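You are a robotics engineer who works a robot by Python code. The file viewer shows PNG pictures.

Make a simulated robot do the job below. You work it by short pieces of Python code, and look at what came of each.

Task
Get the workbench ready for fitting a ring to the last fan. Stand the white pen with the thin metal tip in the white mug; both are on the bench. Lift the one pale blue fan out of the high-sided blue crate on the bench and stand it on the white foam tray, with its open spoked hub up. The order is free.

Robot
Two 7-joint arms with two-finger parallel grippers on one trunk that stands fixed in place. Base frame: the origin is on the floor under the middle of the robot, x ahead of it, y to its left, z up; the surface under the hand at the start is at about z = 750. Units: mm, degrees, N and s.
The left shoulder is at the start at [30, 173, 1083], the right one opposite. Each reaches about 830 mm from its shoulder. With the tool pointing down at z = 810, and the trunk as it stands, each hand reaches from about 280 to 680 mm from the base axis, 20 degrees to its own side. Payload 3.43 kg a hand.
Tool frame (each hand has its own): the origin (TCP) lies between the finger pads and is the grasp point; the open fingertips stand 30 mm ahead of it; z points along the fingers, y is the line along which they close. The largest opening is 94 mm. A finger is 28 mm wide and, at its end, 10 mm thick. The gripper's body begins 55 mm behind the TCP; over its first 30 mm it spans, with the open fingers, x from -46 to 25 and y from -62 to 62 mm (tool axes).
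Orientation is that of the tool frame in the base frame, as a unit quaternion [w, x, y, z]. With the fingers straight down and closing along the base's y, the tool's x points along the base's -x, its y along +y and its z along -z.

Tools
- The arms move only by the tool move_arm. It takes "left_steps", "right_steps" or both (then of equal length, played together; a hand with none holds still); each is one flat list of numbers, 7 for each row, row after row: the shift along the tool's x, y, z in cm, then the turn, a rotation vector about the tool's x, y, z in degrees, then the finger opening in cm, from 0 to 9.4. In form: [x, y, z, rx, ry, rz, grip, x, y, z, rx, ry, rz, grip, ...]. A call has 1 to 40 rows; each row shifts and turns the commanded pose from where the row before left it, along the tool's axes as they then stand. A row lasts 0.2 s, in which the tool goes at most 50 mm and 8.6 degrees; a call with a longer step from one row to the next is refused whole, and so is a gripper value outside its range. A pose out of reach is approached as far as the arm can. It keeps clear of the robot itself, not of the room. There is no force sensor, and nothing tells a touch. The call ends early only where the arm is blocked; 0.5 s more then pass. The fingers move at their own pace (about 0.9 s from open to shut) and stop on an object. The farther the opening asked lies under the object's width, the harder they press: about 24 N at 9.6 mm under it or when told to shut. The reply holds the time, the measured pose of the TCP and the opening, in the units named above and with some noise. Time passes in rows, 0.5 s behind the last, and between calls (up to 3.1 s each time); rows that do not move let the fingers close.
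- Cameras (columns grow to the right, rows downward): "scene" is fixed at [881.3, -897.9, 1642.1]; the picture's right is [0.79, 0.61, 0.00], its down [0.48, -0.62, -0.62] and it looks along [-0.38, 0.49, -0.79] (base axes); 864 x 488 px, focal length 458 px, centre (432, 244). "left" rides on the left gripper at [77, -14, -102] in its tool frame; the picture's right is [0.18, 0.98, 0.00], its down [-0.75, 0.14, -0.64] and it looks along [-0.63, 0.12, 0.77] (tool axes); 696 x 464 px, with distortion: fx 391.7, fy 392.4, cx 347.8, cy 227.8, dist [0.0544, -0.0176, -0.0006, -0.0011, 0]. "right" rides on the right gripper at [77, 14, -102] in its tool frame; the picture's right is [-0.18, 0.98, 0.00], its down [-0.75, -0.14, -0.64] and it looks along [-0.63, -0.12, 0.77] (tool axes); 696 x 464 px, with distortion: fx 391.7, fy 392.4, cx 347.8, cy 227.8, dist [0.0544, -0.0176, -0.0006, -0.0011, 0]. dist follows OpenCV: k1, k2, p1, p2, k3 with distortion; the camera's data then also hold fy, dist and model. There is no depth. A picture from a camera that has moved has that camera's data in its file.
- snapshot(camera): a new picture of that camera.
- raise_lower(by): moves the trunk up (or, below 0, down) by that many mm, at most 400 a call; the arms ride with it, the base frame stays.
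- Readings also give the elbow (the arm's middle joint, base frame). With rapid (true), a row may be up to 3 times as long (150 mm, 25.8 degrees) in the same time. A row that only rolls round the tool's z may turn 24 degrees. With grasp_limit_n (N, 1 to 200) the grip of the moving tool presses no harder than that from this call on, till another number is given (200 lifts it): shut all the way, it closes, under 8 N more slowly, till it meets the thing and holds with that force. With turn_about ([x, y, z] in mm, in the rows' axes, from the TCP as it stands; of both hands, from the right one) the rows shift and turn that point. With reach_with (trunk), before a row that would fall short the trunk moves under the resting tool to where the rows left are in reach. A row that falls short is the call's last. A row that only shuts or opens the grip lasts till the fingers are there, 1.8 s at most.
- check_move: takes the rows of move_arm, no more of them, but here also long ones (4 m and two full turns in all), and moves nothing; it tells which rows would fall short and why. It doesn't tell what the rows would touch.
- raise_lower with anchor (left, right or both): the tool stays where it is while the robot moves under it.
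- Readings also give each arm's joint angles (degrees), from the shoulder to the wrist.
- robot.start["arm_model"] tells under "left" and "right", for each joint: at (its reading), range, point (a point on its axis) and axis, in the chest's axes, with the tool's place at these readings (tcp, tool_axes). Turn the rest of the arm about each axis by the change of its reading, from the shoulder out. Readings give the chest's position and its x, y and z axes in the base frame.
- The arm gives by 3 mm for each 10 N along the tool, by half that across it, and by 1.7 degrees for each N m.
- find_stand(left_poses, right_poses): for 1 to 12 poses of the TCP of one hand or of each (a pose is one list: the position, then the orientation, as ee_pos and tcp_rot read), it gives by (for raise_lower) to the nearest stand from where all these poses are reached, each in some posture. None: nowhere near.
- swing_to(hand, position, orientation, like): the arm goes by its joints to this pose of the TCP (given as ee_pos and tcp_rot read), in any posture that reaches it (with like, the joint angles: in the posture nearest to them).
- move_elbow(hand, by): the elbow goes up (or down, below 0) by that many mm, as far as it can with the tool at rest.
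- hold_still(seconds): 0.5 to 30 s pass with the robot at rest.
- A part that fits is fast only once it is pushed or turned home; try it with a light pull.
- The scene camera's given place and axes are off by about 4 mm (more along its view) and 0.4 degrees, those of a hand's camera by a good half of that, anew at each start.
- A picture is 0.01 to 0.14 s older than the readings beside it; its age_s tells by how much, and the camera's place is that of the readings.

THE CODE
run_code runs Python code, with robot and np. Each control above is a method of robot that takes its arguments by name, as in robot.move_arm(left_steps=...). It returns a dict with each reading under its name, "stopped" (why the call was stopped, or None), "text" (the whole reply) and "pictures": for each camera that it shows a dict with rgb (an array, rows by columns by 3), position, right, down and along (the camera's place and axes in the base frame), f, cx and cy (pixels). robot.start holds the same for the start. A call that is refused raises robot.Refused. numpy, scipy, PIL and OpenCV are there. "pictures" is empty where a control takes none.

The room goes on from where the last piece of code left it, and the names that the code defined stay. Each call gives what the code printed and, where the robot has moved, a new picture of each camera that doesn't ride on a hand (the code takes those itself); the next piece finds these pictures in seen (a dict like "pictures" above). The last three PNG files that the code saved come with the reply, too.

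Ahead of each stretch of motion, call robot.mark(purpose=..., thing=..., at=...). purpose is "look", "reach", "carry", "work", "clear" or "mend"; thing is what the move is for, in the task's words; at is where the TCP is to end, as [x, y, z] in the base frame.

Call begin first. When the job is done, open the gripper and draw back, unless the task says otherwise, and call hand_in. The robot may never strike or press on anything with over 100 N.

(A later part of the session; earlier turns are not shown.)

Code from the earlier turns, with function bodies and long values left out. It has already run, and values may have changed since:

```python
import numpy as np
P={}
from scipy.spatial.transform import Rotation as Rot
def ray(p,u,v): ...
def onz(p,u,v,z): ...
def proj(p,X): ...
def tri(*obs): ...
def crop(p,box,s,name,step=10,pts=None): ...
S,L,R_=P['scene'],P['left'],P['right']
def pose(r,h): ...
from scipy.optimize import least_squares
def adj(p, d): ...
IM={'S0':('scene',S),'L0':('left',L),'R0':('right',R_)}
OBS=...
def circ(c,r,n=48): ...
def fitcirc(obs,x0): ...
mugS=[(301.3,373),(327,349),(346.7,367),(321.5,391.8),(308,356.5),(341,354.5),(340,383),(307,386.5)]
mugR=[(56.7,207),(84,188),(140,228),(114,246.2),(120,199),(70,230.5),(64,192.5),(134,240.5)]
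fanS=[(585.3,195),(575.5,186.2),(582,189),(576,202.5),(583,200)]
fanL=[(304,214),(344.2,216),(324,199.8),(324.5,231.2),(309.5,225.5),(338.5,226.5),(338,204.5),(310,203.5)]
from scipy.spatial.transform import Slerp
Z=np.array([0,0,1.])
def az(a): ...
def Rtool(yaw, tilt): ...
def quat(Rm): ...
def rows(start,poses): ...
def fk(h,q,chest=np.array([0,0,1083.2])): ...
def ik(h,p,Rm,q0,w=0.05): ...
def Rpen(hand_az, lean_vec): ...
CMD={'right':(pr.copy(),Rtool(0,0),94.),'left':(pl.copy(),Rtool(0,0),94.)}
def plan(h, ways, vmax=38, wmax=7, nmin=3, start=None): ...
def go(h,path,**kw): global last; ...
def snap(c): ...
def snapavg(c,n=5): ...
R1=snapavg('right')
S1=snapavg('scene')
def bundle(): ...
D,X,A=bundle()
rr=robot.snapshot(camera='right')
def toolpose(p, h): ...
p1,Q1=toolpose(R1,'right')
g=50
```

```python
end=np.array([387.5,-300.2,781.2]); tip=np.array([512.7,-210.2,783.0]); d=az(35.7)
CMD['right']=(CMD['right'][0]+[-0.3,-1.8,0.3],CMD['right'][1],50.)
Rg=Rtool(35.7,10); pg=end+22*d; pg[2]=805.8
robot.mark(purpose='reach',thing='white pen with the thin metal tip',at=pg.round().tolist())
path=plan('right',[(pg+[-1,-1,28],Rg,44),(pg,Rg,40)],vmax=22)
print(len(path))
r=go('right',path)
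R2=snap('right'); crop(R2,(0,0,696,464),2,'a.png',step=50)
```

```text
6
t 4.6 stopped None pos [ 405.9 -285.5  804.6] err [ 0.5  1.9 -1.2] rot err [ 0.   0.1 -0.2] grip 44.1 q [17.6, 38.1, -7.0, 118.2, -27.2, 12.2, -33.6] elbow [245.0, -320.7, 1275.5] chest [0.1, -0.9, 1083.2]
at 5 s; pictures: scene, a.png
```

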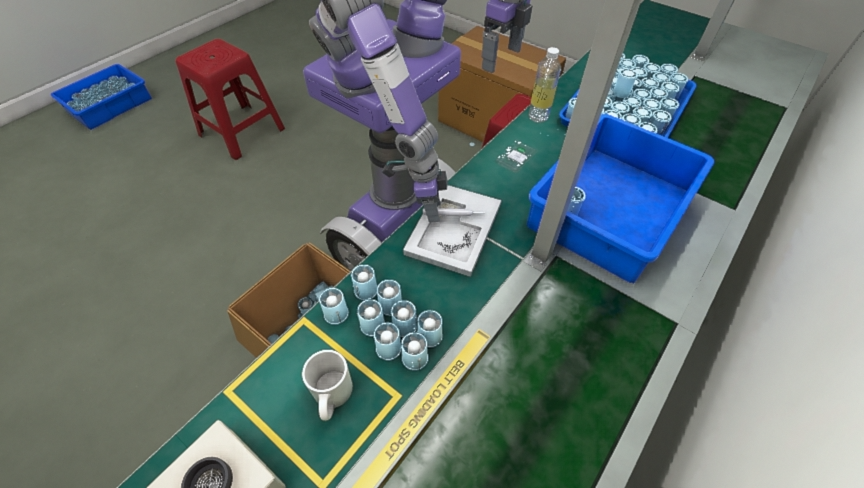

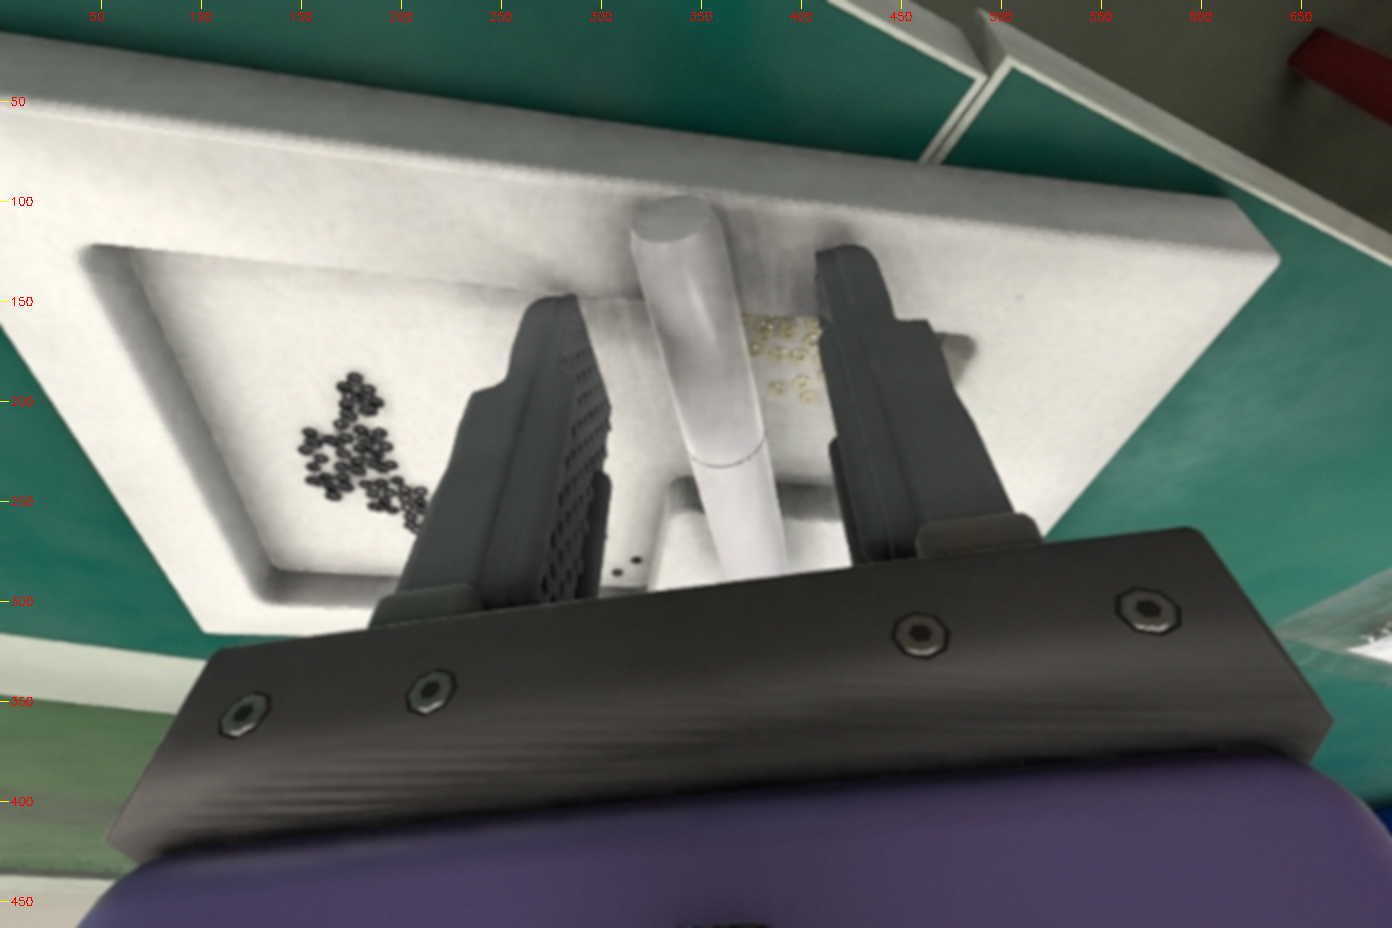

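```python
r=go('right',[(CMD['right'][0],CMD['right'][1],0.)])
R3=snap('right'); crop(R3,(200,60,520,320),4,'a.png',step=20)
pa,Qa=pose(r,'right')
tip_t=Qa.T@(tip-pa); end_t=Qa.T@(end-pa); tip_t[1]=0; end_t[1]=0; dir_t=(tip_t-end_t)/np.linalg.norm(tip_t-end_t); print(tip_t,end_t,dir_t)
mug=np.array([525.3,-755.3,845.8])
def fl(x): return [np.linalg.norm(onz(A['S0'],u,v,x[0])[:2]-mug[:2])-x[1] for u,v in [(315.7,386),(318,379.3),(324,373),(332,370.3),(342,372)]]
print('floor',least_squares(fl,[756,35]).x, [least_squares(lambda z:fl([z[0],rr_]),[756]).x for rr_ in (33,34,35,36)])
qg=np.array(r['right_joint angles'])
for ha,la in [(-65,-65),(-65,-20),(-65,25),(-65,-110),(-65,-155)]:
    lv=-np.cos(np.radians(13))*Z-np.sin(np.radians(13))*az(la)
    Rv=Rpen(ha,lv); pf=np.array([*mug[:2],758.5])+4*az(la)-Rv@tip_t
    sl=Slerp([0,1],Rot.from_matrix([Rg,Rv])); q=qg
    for t in np.linspace(0,1,11):
        q,e=ik('right',(pg+[0,0,100])*(1-t)+(pf+[0,0,115])*t,sl(t).as_matrix(),q)
    q2,e2=ik('right',pf,Rv,q)
    print(ha,la,'turn',np.degrees(Rot.from_matrix(Rg.T@Rv).magnitude()).round(),pf.round(),'b',np.degrees(np.arccos(-Rv[2,2])).round(),q.round(),q2.round(),round(e2,1))
```

```text
t 5.4 stopped None pos [ 405.8 -285.5  804.5] err [ 0.4  1.9 -1.3] rot err [ 0.1  0.2 -0.2] grip 15.1 q [17.6, 38.1, -7.0, 118.3, -27.2, 12.2, -33.6] elbow [245.0, -320.7, 1275.5] chest [0.1, -0.9, 1083.2]
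[-125.08385148    0.           43.73900332] [27.10411184  0.         18.90173669] [-0.98694293  0.          0.16107033]
floor [766.90909804  31.74617927] [array([763.67360701]), array([761.1091686]), array([758.55995811]), array([756.02639033])]
-65 -65 turn 106.0 [ 530. -765.  891.] b 68.0 [ 32.  55. -29.  49. -88.  15. -76.] [  36.   69.  -29.   42. -108.   16.  -50.] 0.2
-65 -20 turn 114.0 [ 548. -746.  889.] b 72.0 [ 27.  58. -32.  49. -96.  21. -73.] [  32.   73.  -34.   40. -104.   23.  -58.] 0.1
-65 25 turn 122.0 [ 546. -720.  886.] b 81.0 [  22.   57.  -37.   62. -126.   31.  -42.] [  28.   73.  -35.   51. -127.   36.  -36.] 0.0
-65 -110 turn 104.0 [ 504. -766.  889.] b 72.0 [  36.   49.  -21.   62. -138.   19.  -24.] [  42.   62.  -16.   55. -148.   26.  -14.] 0.0
-65 -155 turn 108.0 [ 485. -749.  886.] b 81.0 [  31.   48.  -29.   74. -154.   35.    2.] [  36.   64.  -26.   65. -155.   42.    7.] 0.0
at 5 s; pictures: scene, a.png
```

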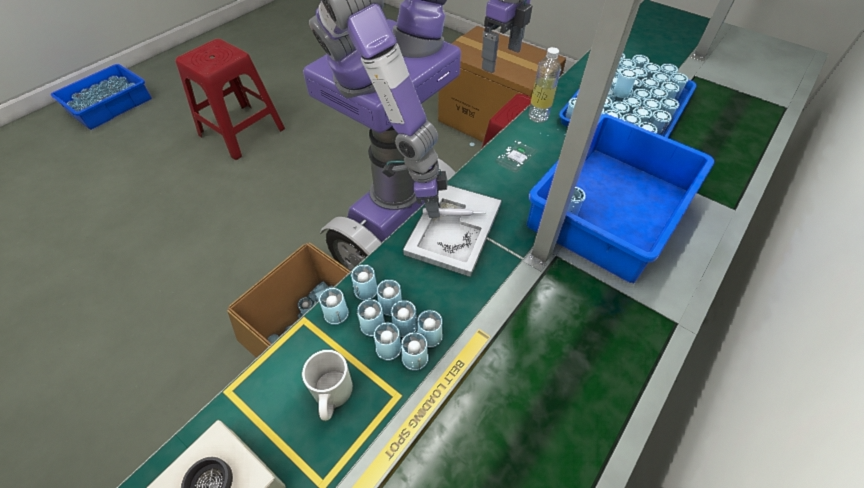

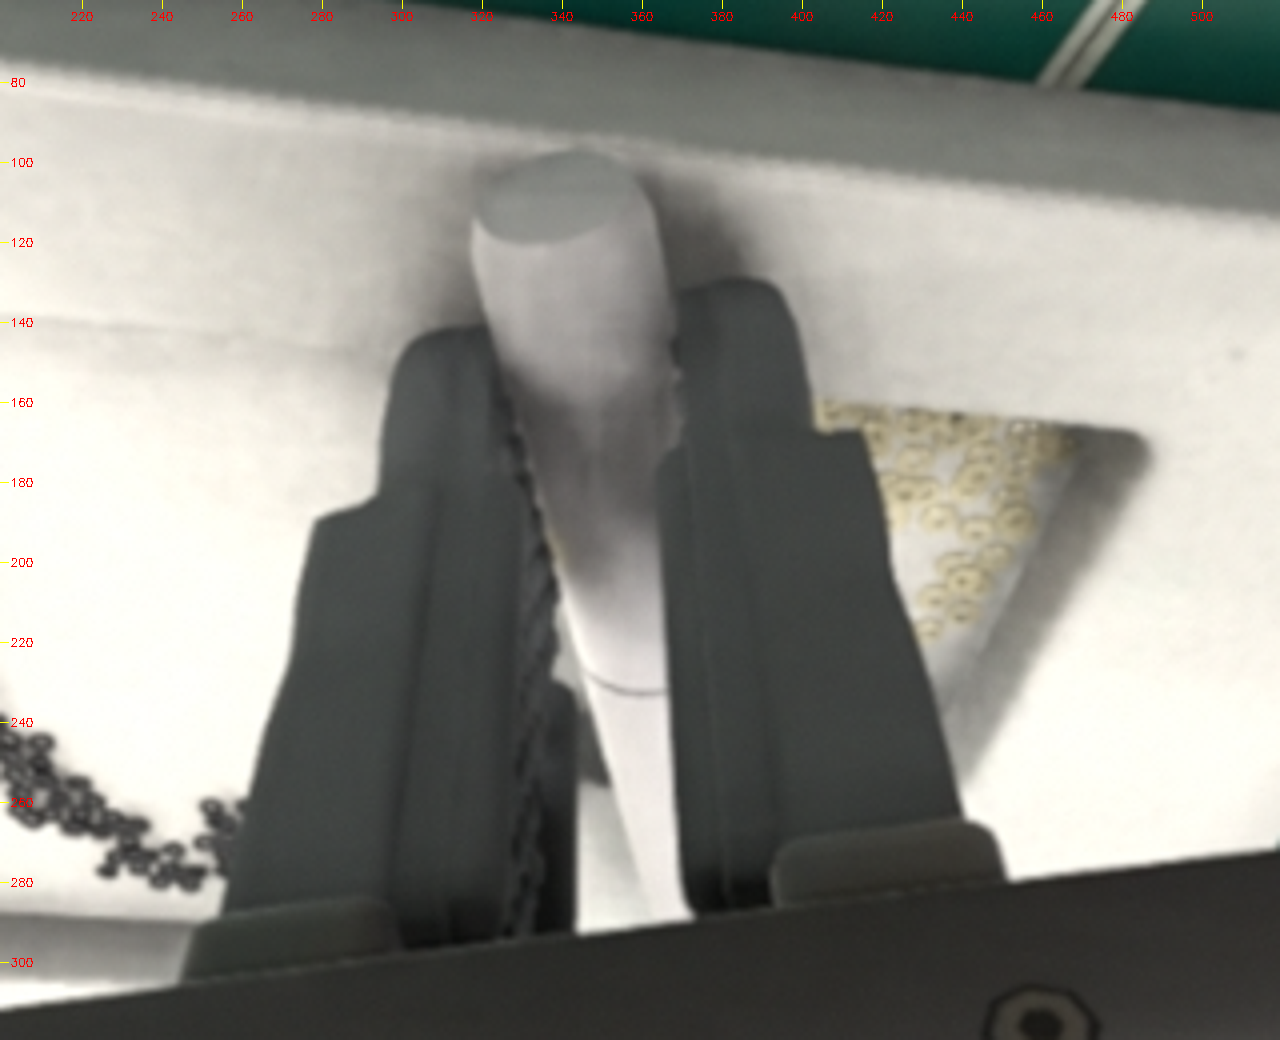

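```python
ha,la=-67,-95
lv=-np.cos(np.radians(13))*Z-np.sin(np.radians(13))*az(la)
Rv=Rpen(ha,lv); pf=np.array([*mug[:2],760])+3*az(la)-Rv@tip_t
above=pf+[0,0,115]
sl=Slerp([0,1],Rot.from_matrix([Rg,Rv]))
ways=[(pg+[0,0,45],Rg,0),(pg+[8,-40,120],sl(.12).as_matrix(),0),(np.array([455,-520,992.]),sl(.55).as_matrix(),0),(above,Rv,0)]
path=plan('right',ways)
for p,Q,g in path: print(p.round(),(p+Q@tip_t).round())
c=robot.check_move(right_steps=rows(CMD['right'][:2],path+[(pf,Rv,0)])); print(c['text'])
if 'every row is in reach' in c['text']:
    robot.mark(purpose='carry',thing='white pen to the white mug',at=pf.round().tolist())
    r=go('right',path)
    R4=snap('right'); S4=snap('scene'); pa,Qa=pose(r,'right')
    pts=np.r_[circ(mug,40.2,24),[pa+Qa@tip_t,pa+Qa@end_t]]
    crop(R4,(0,0,696,464),2,'a.png',step=50,pts=proj(adj(R4,D['right']),pts))
    crop(S4,(220,220,420,440),5,'b.png',pts=proj(A['S0'],pts))
```

```text
[ 405. -287.  815.] [ 512. -211.  793.]
[ 405. -287.  840.] [ 512. -211.  819.]
[ 406. -293.  877.] [ 509. -214.  850.]
[ 411. -314.  912.] [ 509. -231.  877.]
[ 415. -336.  932.] [ 508. -251.  890.]
[ 420. -361.  948.] [ 506. -275.  895.]
[ 426. -389.  961.] [ 505. -302.  898.]
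[ 433. -420.  971.] [ 504. -334.  899.]
[ 440. -452.  980.] [ 504. -369.  898.]
[ 447. -485.  987.] [ 503. -406.  896.]
[ 454. -518.  992.] [ 504. -445.  893.]
[ 462. -551.  995.] [ 504. -484.  889.]
[ 470. -585.  998.] [ 506. -526.  885.]
[ 478. -620. 1001.] [ 508. -570.  882.]
[ 487. -656. 1004.] [ 511. -616.  880.]
[ 495. -693. 1005.] [ 515. -663.  878.]
[ 505. -732. 1006.] [ 520. -712.  876.]
[ 511. -758. 1007.] [ 524. -747.  875.]
[ 513. -767. 1007.] [ 525. -758.  875.]
every row is in reach
t 9.7 stopped None pos [ 515.4 -764.2 1006.3] err [ 2.2  2.8 -0.4] rot err [ 0.2 -0.1  0.2] grip 15.1 q [30.4, 52.2, -31.2, 56.3, -112.0, 14.1, -43.7] elbow [254.9, -379.8, 1190.5] chest [0.3, -0.9, 1083.6]
at 10 s; pictures: scene, a.png, b.png
```

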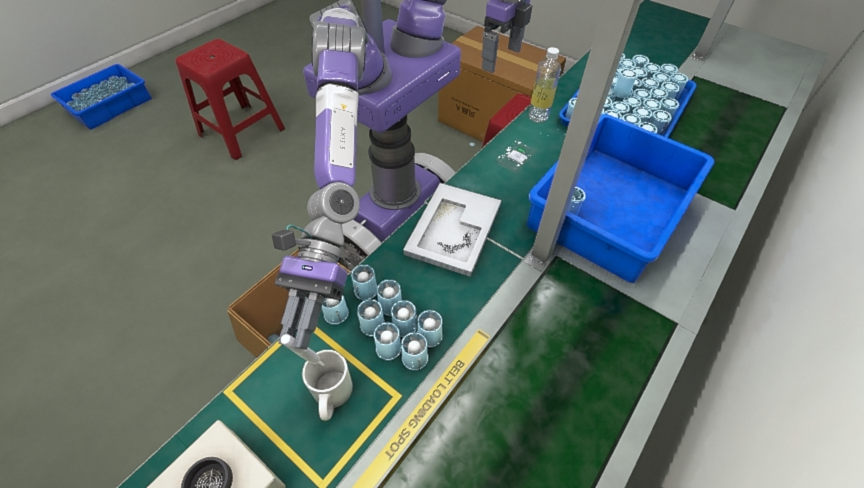

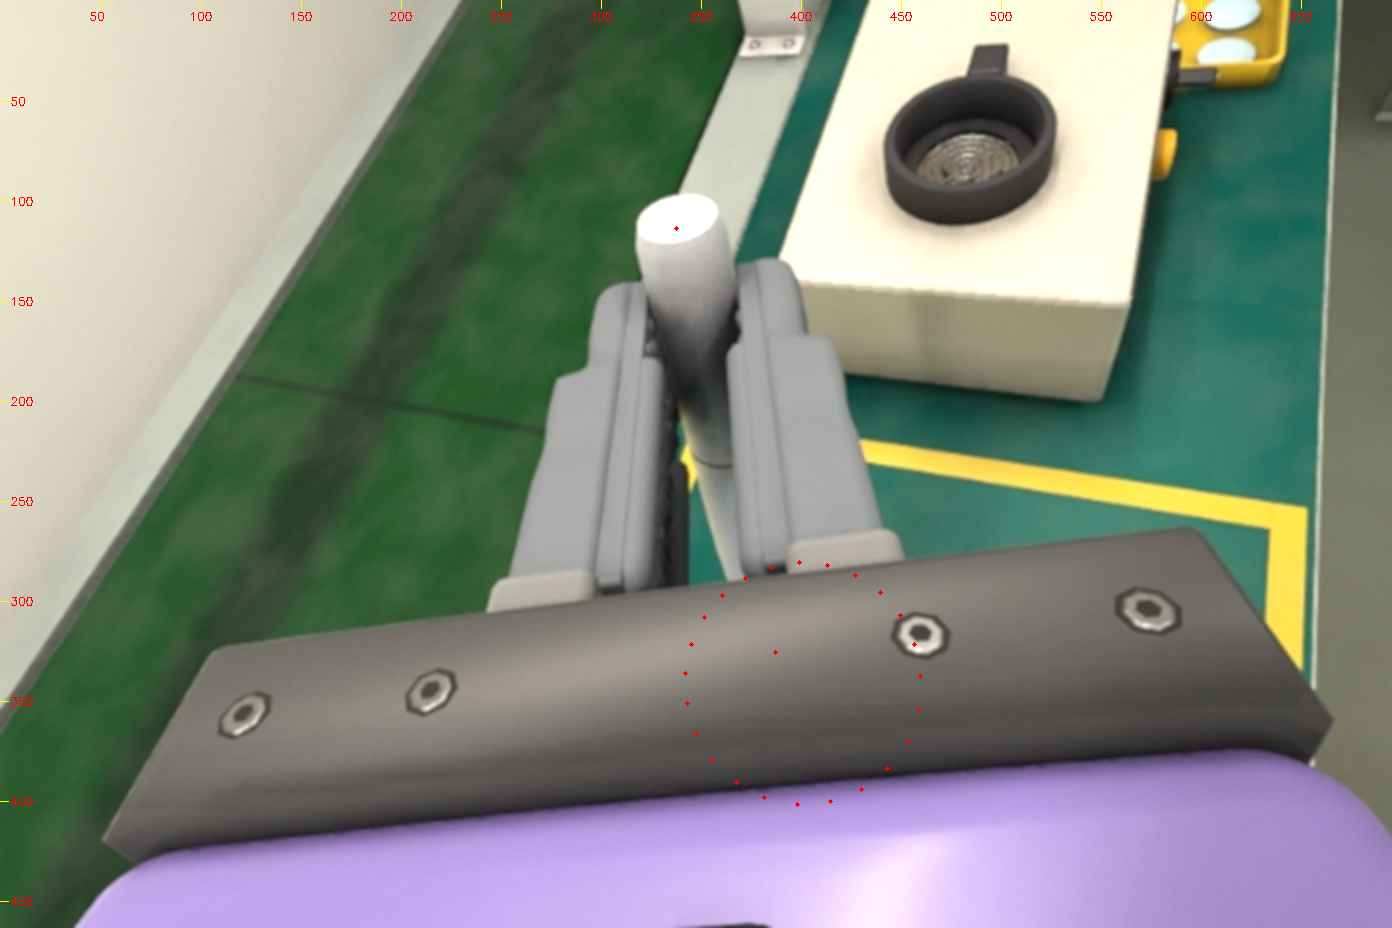

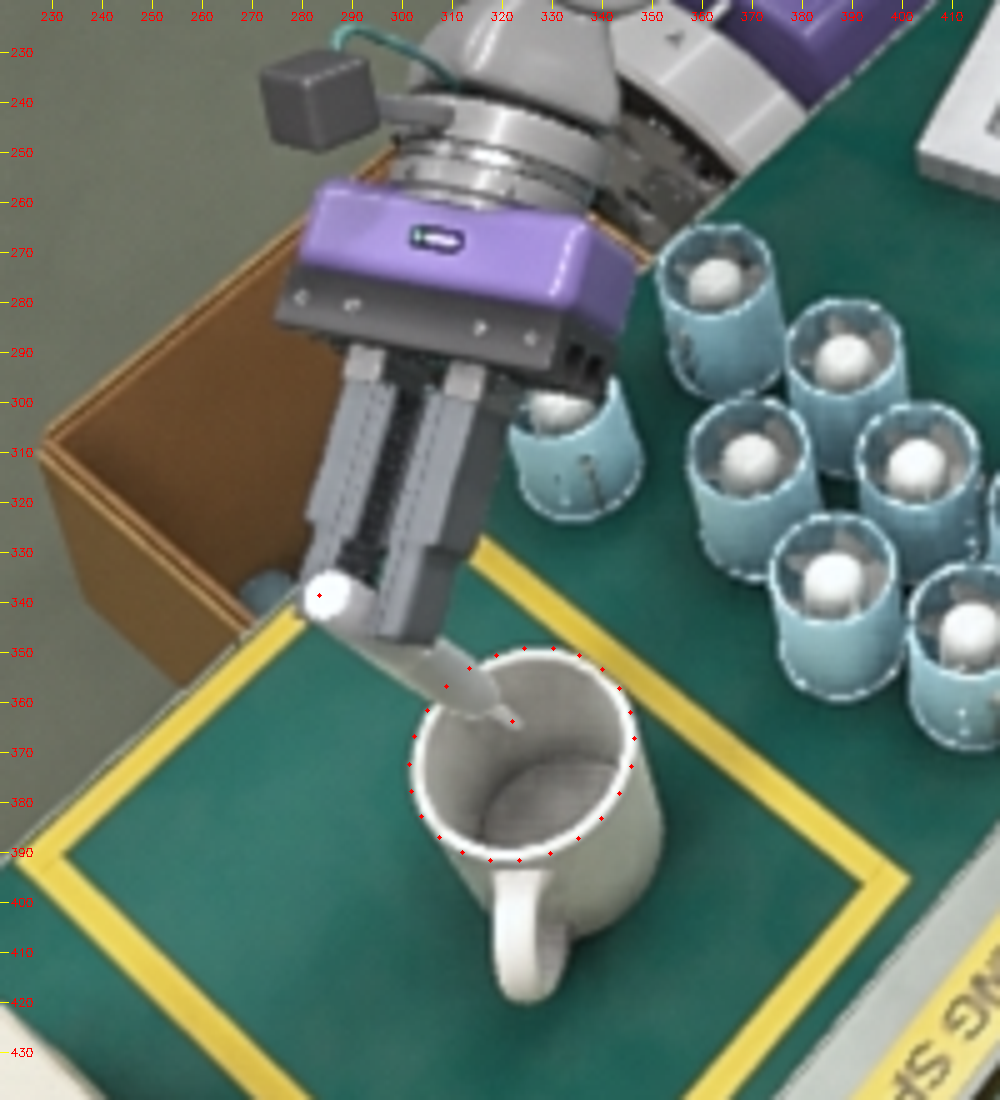

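```python
pf2=pf+[-3,-3.3,0.3]
path=plan('right',[(pf2,Rv,0)],vmax=22)
r=go('right',path)
S5=snap('scene'); R5=snap('right'); pa,Qa=pose(r,'right'); print('tip',pa+Qa@tip_t)
pts=np.r_[circ(mug,40.2,24),[pa+Qa@tip_t,pa+Qa@end_t]]
crop(S5,(260,290,380,430),8,'b.png',pts=proj(A['S0'],pts))
crop(R5,(0,0,696,464),2,'a.png',step=50,pts=proj(adj(R5,D['right']),pts))
```

```text
t 11.5 stopped None pos [ 511.1 -768.1  892.4] err [0.9 2.2 0.4] rot err [ 0.2 -0.1  0.1] grip 15.1 q [38.4, 64.6, -23.2, 50.0, -131.2, 20.6, -26.1] elbow [262.6, -398.1, 1115.7] chest [0.1, -0.9, 1083.6]
tip [ 523.19381655 -758.85763812  760.76646073]
at 12 s; pictures: scene, b.png, a.png
```

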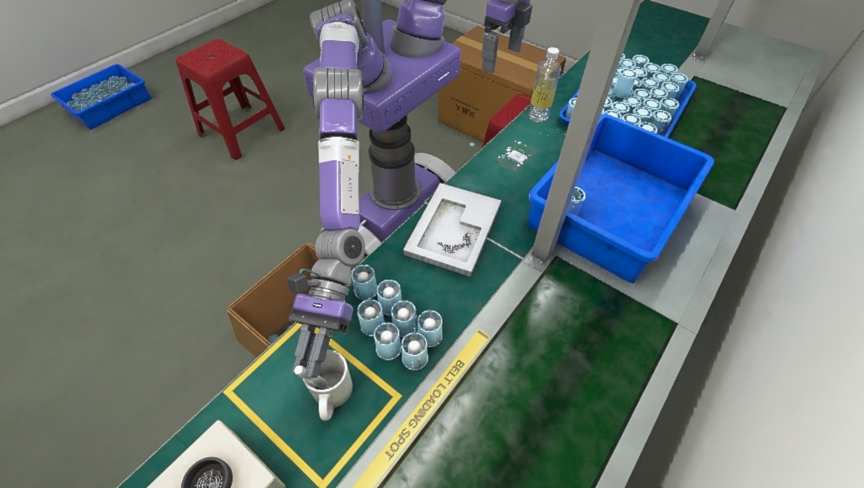

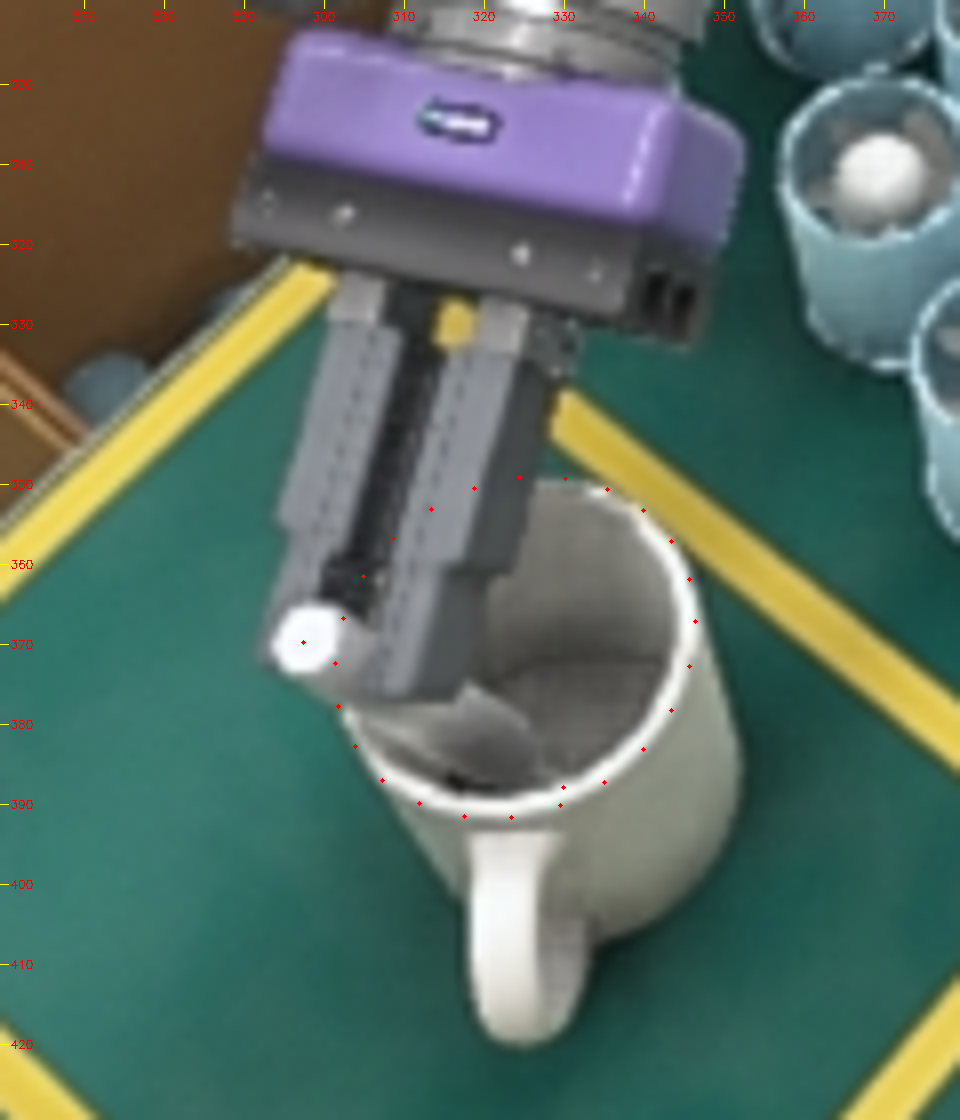

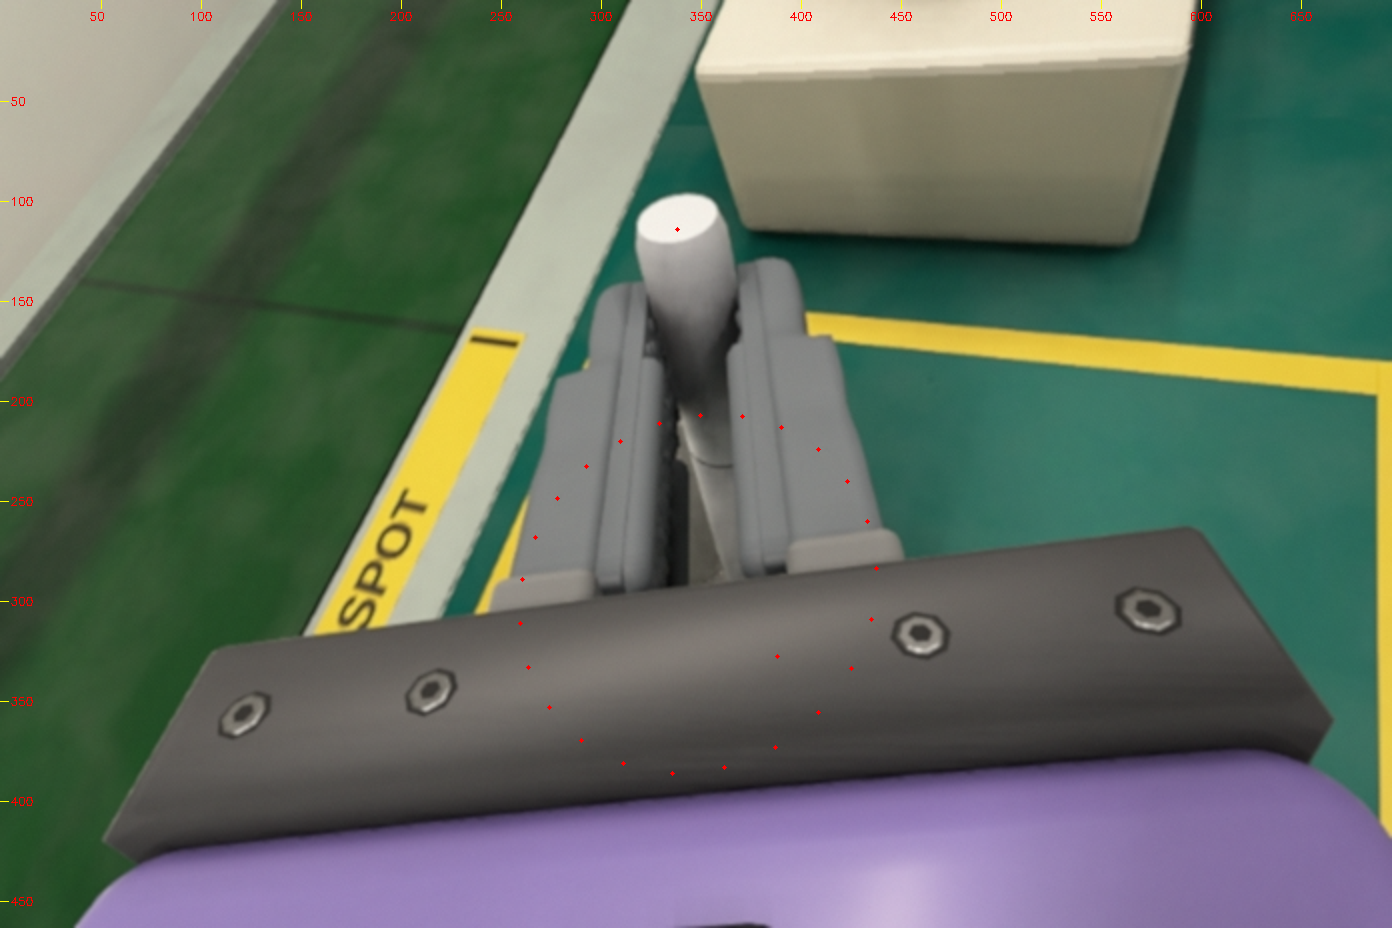

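```python
back=pf2-Rv[:,2]*130+[0,0,50]
robot.mark(purpose='clear',thing='white pen in the white mug',at=back.round().tolist())
path=[(pf2,Rv,42.)]
path+=plan('right',[(pf2-Rv[:,2]*45+[0,0,4],Rv,50),(back,Rv,70)],start=path[0],vmax=32)
r=go('right',path)
S6=snap('scene'); R6=snap('right')
crop(S6,(260,290,380,430),8,'b.png',pts=proj(A['S0'],circ(mug,40.2,24)))
crop(R6,(0,0,696,464),2,'a.png',step=50,pts=proj(adj(R6,D['right']),circ(mug,40.2,24)))
```

```text
t 14.7 stopped None pos [ 459.6 -658.4  988.7] err [1.5 1.9 1. ] rot err [-0.1  0.1 -0.1] grip 69.9 q [25.8, 35.4, -21.0, 96.1, -142.4, 38.6, -19.1] elbow [218.3, -355.1, 1275.6] chest [0.1, -0.9, 1083.6]
at 15 s; pictures: scene, b.png, a.png
```

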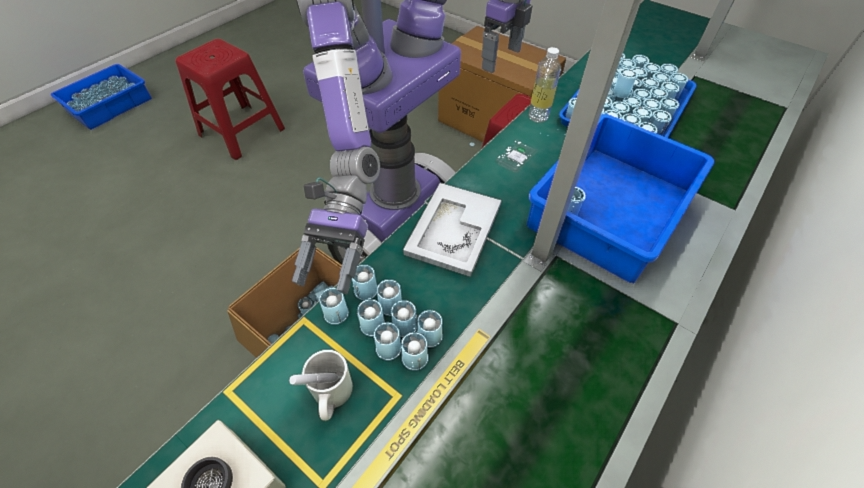

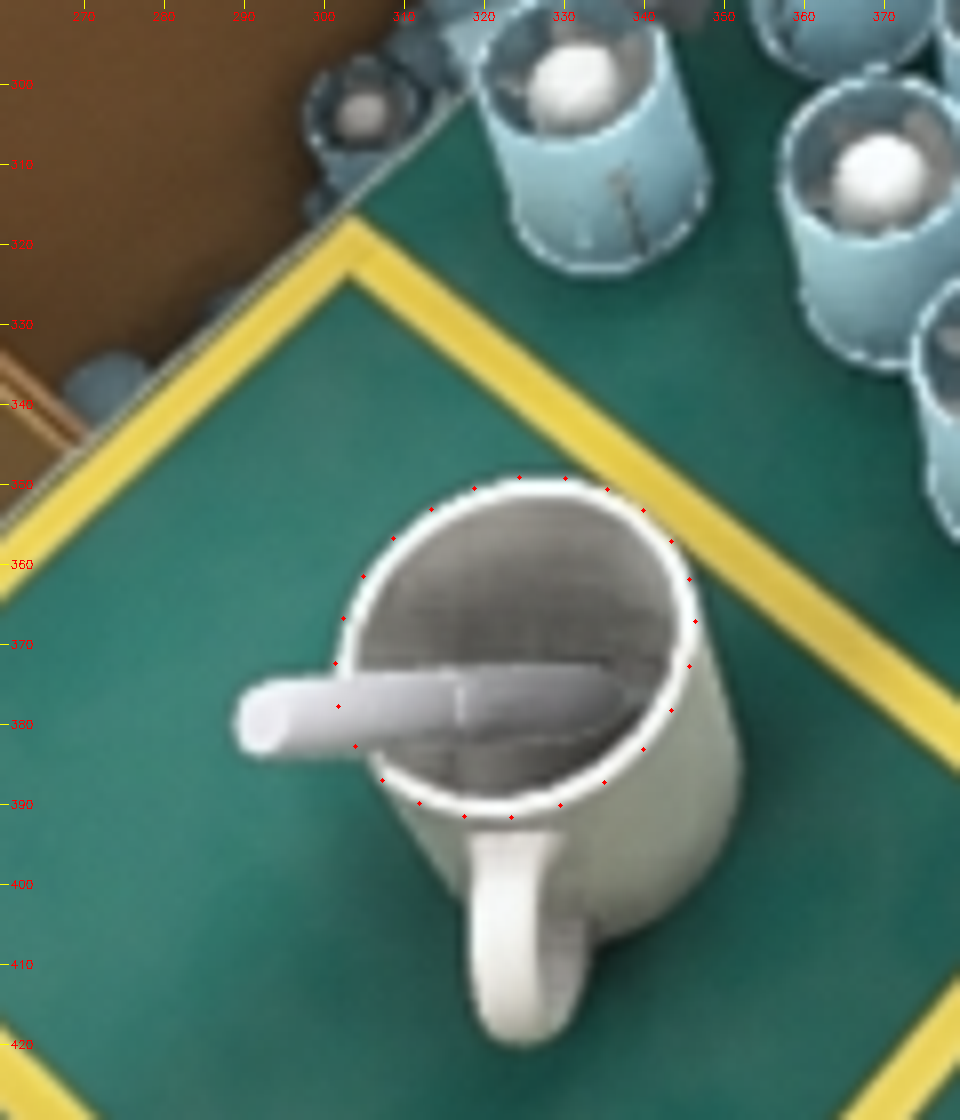

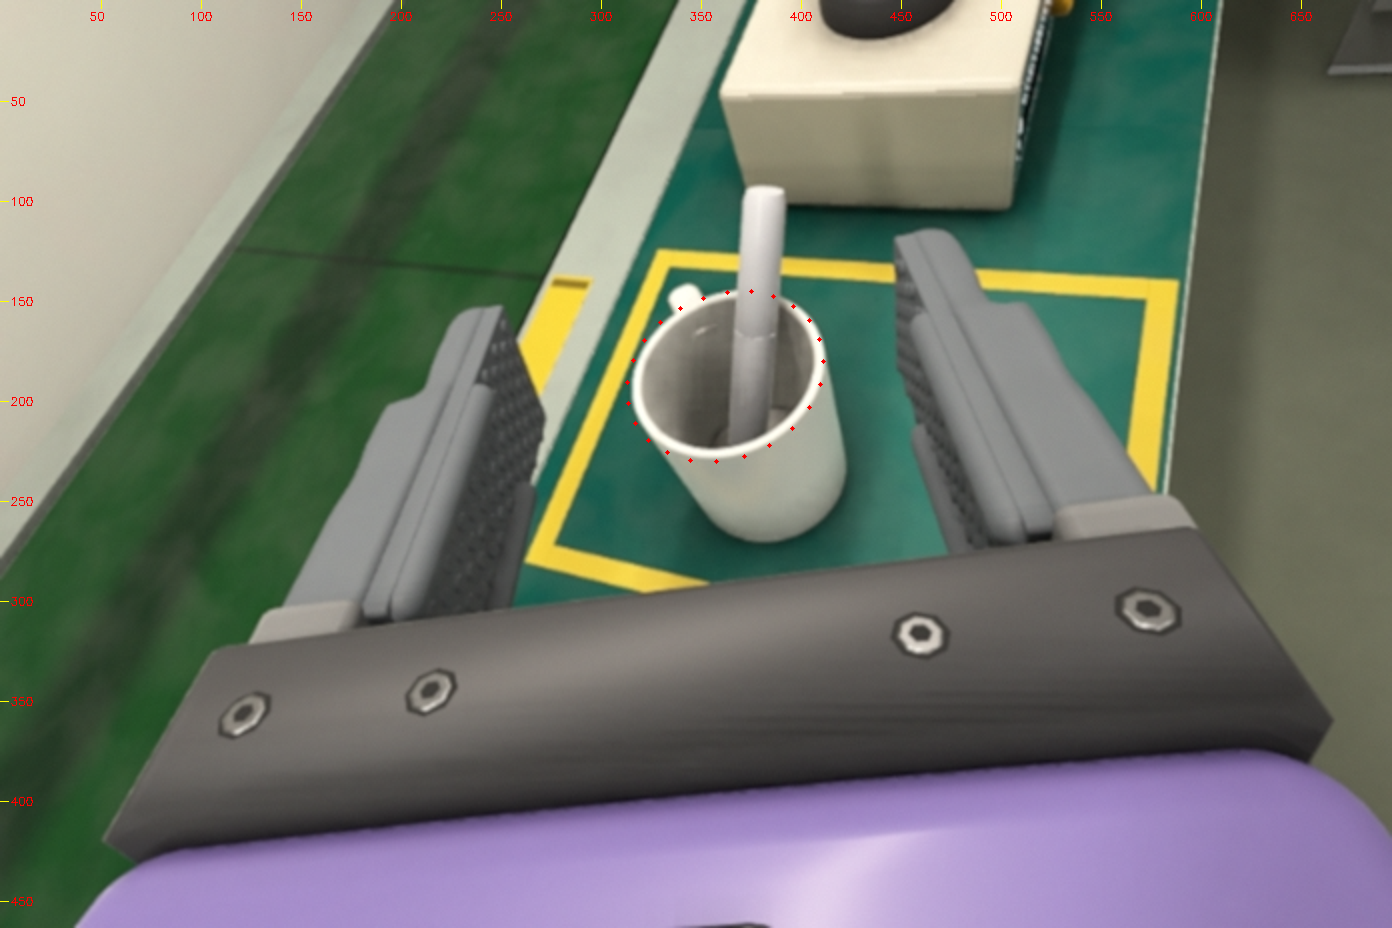

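```python
print('pen end',tri((A['S0'],292,379.5),(adj(R6,D['right']),382,95)))
fan=np.array([670.4,-51.4,820.])
e1=(X['tFR']-X['tNR']);e1[2]=0;w1=np.linalg.norm(e1);e1/=w1;e2=np.cross(Z,e1)
print([ (k,((X[k]-X['tNR'])@e1).round(),((X[k]-X['tNR'])@e2).round()) for k in ['tFR','tFL','tNL','pFM','pFR']])
for nm,uv in dict(inner=(459.3,221),pl=(465.7,204.5),pl2=(442,197.7)).items():
    v=onz(A['S0'],*uv,772.3)-X['tNR']; print(nm,(v@e1).round(),(v@e2).round())
spot=X['tNR']+130*e1+192*e2; spot[2]=772.3; print(spot)
ql=np.array(robot.start['left_joint angles'])
for yaw,b in [(0,20),(0,22),(0,24),(-5,22)]:
    Rf=Rtool(yaw,b); gf=fan+[-1,0,-1]
    wr=gf-205*Rf[:,2]; print(yaw,b,np.linalg.norm(wr-[30,172.5,1083.3]).round(),ik('left',gf,Rf,ql)[0].round())
    print(robot.check_move(left_steps=rows(CMD['left'][:2],[(gf+[-20,0,105],Rf,80),(gf,Rf,80),(gf+[0,0,140],Rf,0),(spot+[0,0,200],Rf,0),(spot+[0,0,66],Rf,0)]))['text'])
```

```text
pen end (array([ 514.2, -808.2,  888.7]), [0.4, 0.4])
[('tFR', np.float64(170.0), np.float64(-0.0)), ('tFL', np.float64(170.0), np.float64(241.0)), ('tNL', np.float64(-1.0), np.float64(239.0)), ('pFM', np.float64(151.0), np.float64(134.0)), ('pFR', np.float64(152.0), np.float64(21.0))]
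inner 94.0 133.0
pl 91.0 192.0
pl2 26.0 191.0
[ 492.95716366 -197.80804804  772.3       ]
0 20 616.0 [-20.  89.  -8.  32. -22.  49.  31.]
every row is in reach
0 22 610.0 [-21.  86.  -9.  37. -24.  45.  33.]
every row is in reach
0 24 604.0 [-22.  85. -11.  42. -25.  40.  36.]
every row is in reach
-5 22 608.0 [-20.  85.  -8.  39. -24.  43.  27.]
every row is in reach
at 15 s; pictures: scene
```

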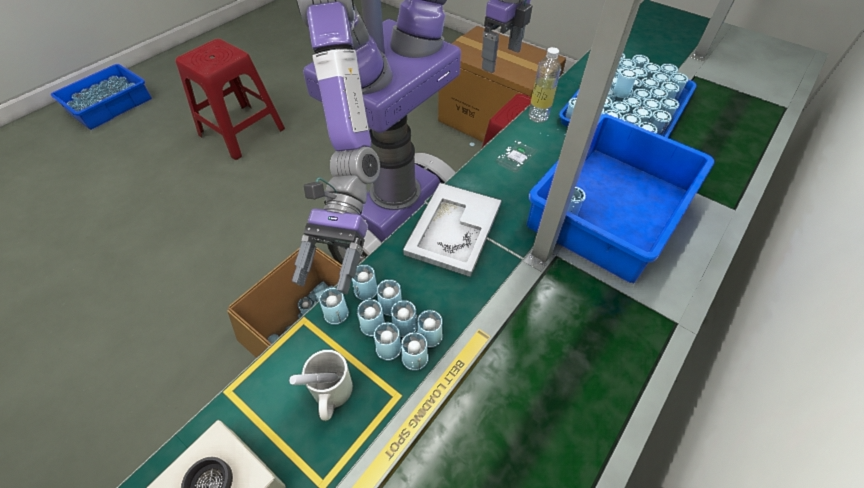

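```python
CMD['left']=(np.array([424.3,-67.4,1127.8]),Rtool(0,0),94.)
Rf=Rtool(0,21.5); gf=fan+[-1,0,-1]; pre=gf+[-18,0,106]
path=plan('left',[(np.array([590,-55,1000.]),Rtool(0,17),84),(pre,Rf,80)])
for p,Q,g in path: print(p.round(),(p+Q@[14,0,30]).round(),(p+Q@[95,-14,-88]).round())
c=robot.check_move(left_steps=rows(CMD['left'][:2],path));print(c['text'])
if 'every row is in reach' in c['text']:
    robot.mark(purpose='reach',thing='pale blue fan in the blue crate',at=gf.round().tolist())
    r=go('left',path)
    L1=snapavg('left',3); S7=snap('scene')
    crop(L1,(0,0,696,464),2,'a.png',step=50,pts=proj(adj(L1,D['left']),np.r_[circ(fan,26.5,24),circ([*fan[:2],754],26,24)]))
    crop(S7,(480,40,660,260),5,'b.png')
```

```text
[ 431.  -67. 1124.] [ 418.  -67. 1094.] [ 335.  -81. 1211.]
[ 452.  -65. 1111.] [ 439.  -65. 1081.] [ 353.  -79. 1195.]
[ 481.  -63. 1092.] [ 470.  -63. 1061.] [ 379.  -77. 1171.]
[ 510.  -61. 1071.] [ 500.  -61. 1040.] [ 403.  -75. 1145.]
[ 537.  -59. 1049.] [ 529.  -59. 1017.] [ 426.  -73. 1118.]
[ 562.  -57. 1027.] [556. -57. 994.] [ 449.  -71. 1089.]
[ 587.  -55. 1003.] [582. -55. 970.] [ 471.  -69. 1060.]
[611. -54. 978.] [607. -54. 945.] [ 493.  -68. 1031.]
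[633. -52. 951.] [630. -52. 918.] [ 513.  -66. 1001.]
[647. -52. 932.] [645. -52. 898.] [526. -66. 979.]
[651. -51. 925.] [649. -51. 892.] [531. -65. 972.]
every row is in reach
t 17.4 stopped None pos [651.6 -52.2 924.4] err [ 0.2 -0.8 -0.6] rot err [ 0.  -0.2  0. ] grip 80.0 q [-25.8, 70.9, -8.9, 50.1, -23.9, 48.7, 34.2] elbow [317.2, 75.6, 1198.3] chest [0.1, -0.8, 1083.6]
left pos [542.6 -67.6 990.8] sd [0. 0. 0.]
at 17 s; pictures: scene, a.png, b.png
```

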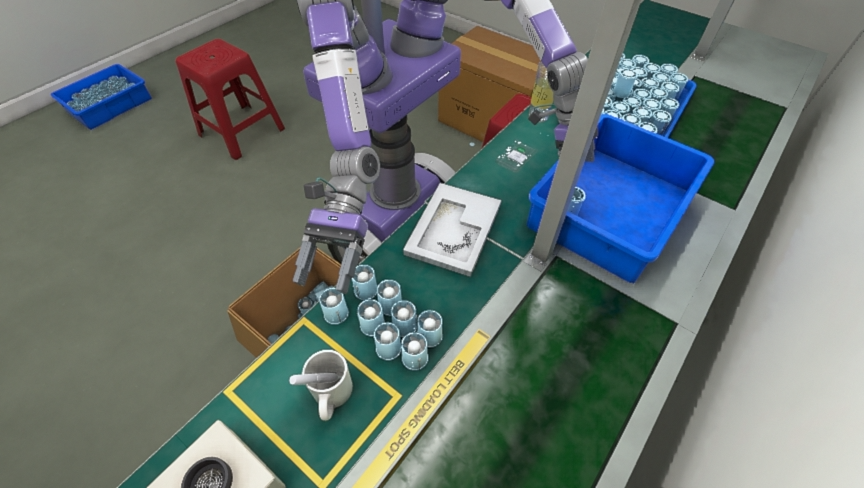

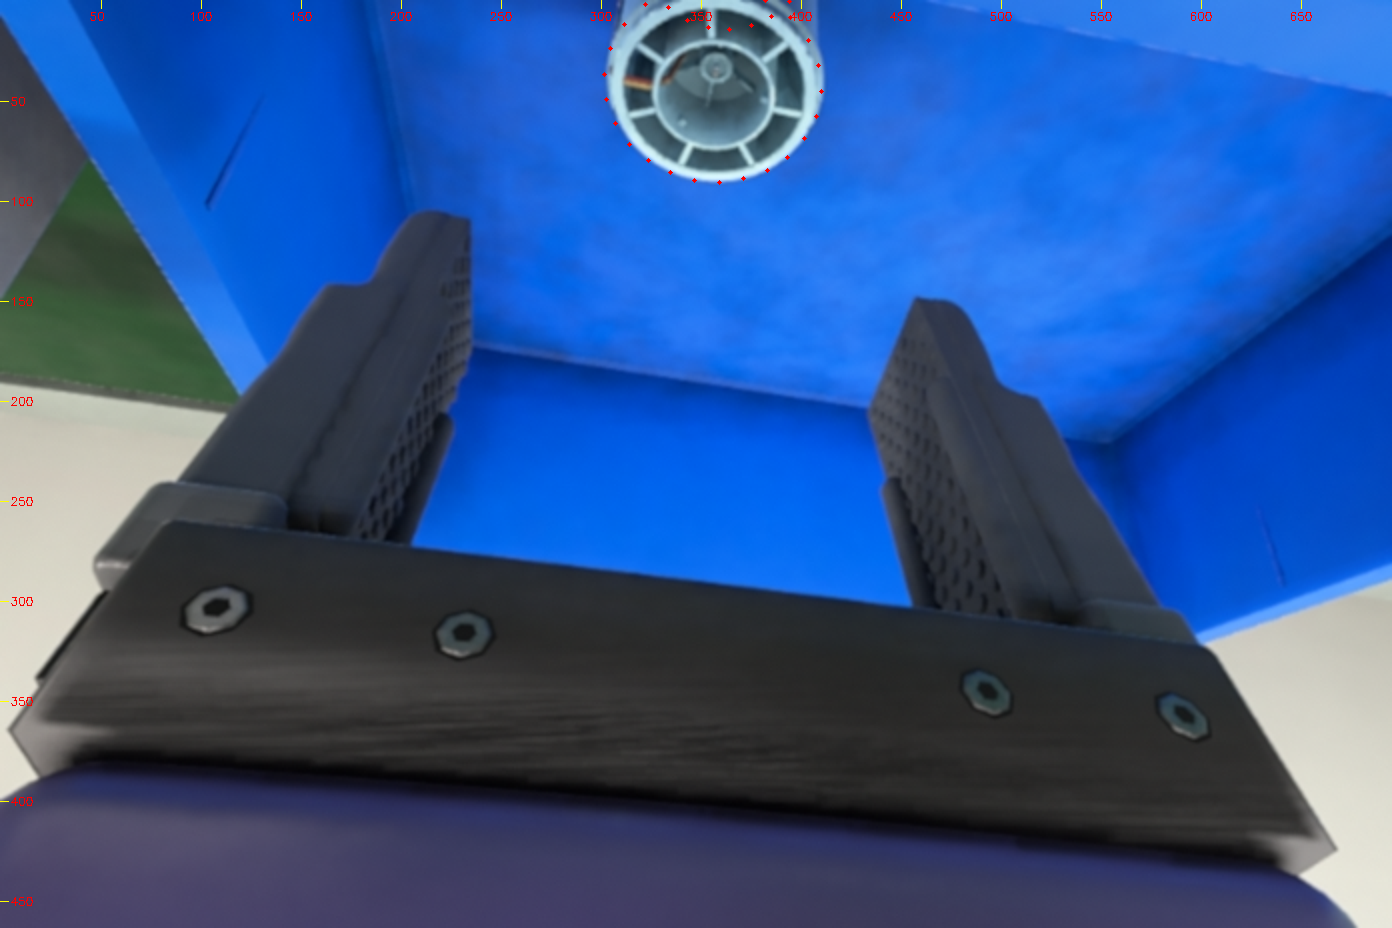

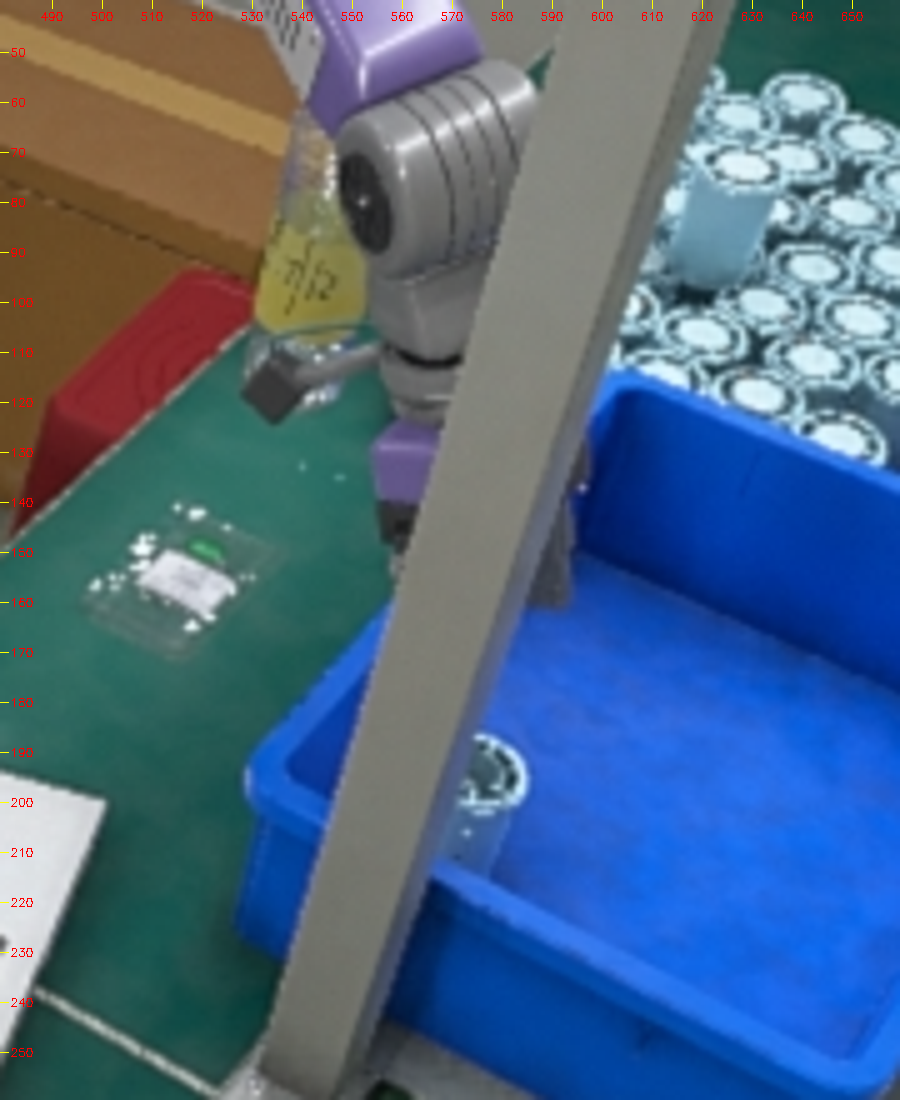

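```python
L1a=adj(L1,D['left'])
for uv in [(475,1),(695,47.5),(50,35),(0,0),(118,194)]: print(uv,onz(L1a,*uv,872).round(1))
print('floor corner',tri((L1a,555,221.5),(A['S0'],686,190)))
crop(L1,(280,0,440,110),7,'a.png',pts=proj(L1a,circ(fan,26.5,24)))
f1S=[(318.5,299.5),(332,287),(343.2,295),(329,307)]
crop(R_,(120,10,330,130),6,'b.png')
crop(S1,(660,160,720,220),12,'c.png')
```

```text
(475, 1) [608.7 -23.8 872. ]
(695, 47.5) [609.2  50.1 872. ]
(50, 35) [ 651.8 -160.4  872. ]
(0, 0) [ 641.7 -170.4  872. ]
(118, 194) [ 757.5 -172.2  872. ]
floor corner (array([882.5, 211.3, 758.2]), [0.9, 0.9])
at 17 s; pictures: a.png, b.png, c.png
```

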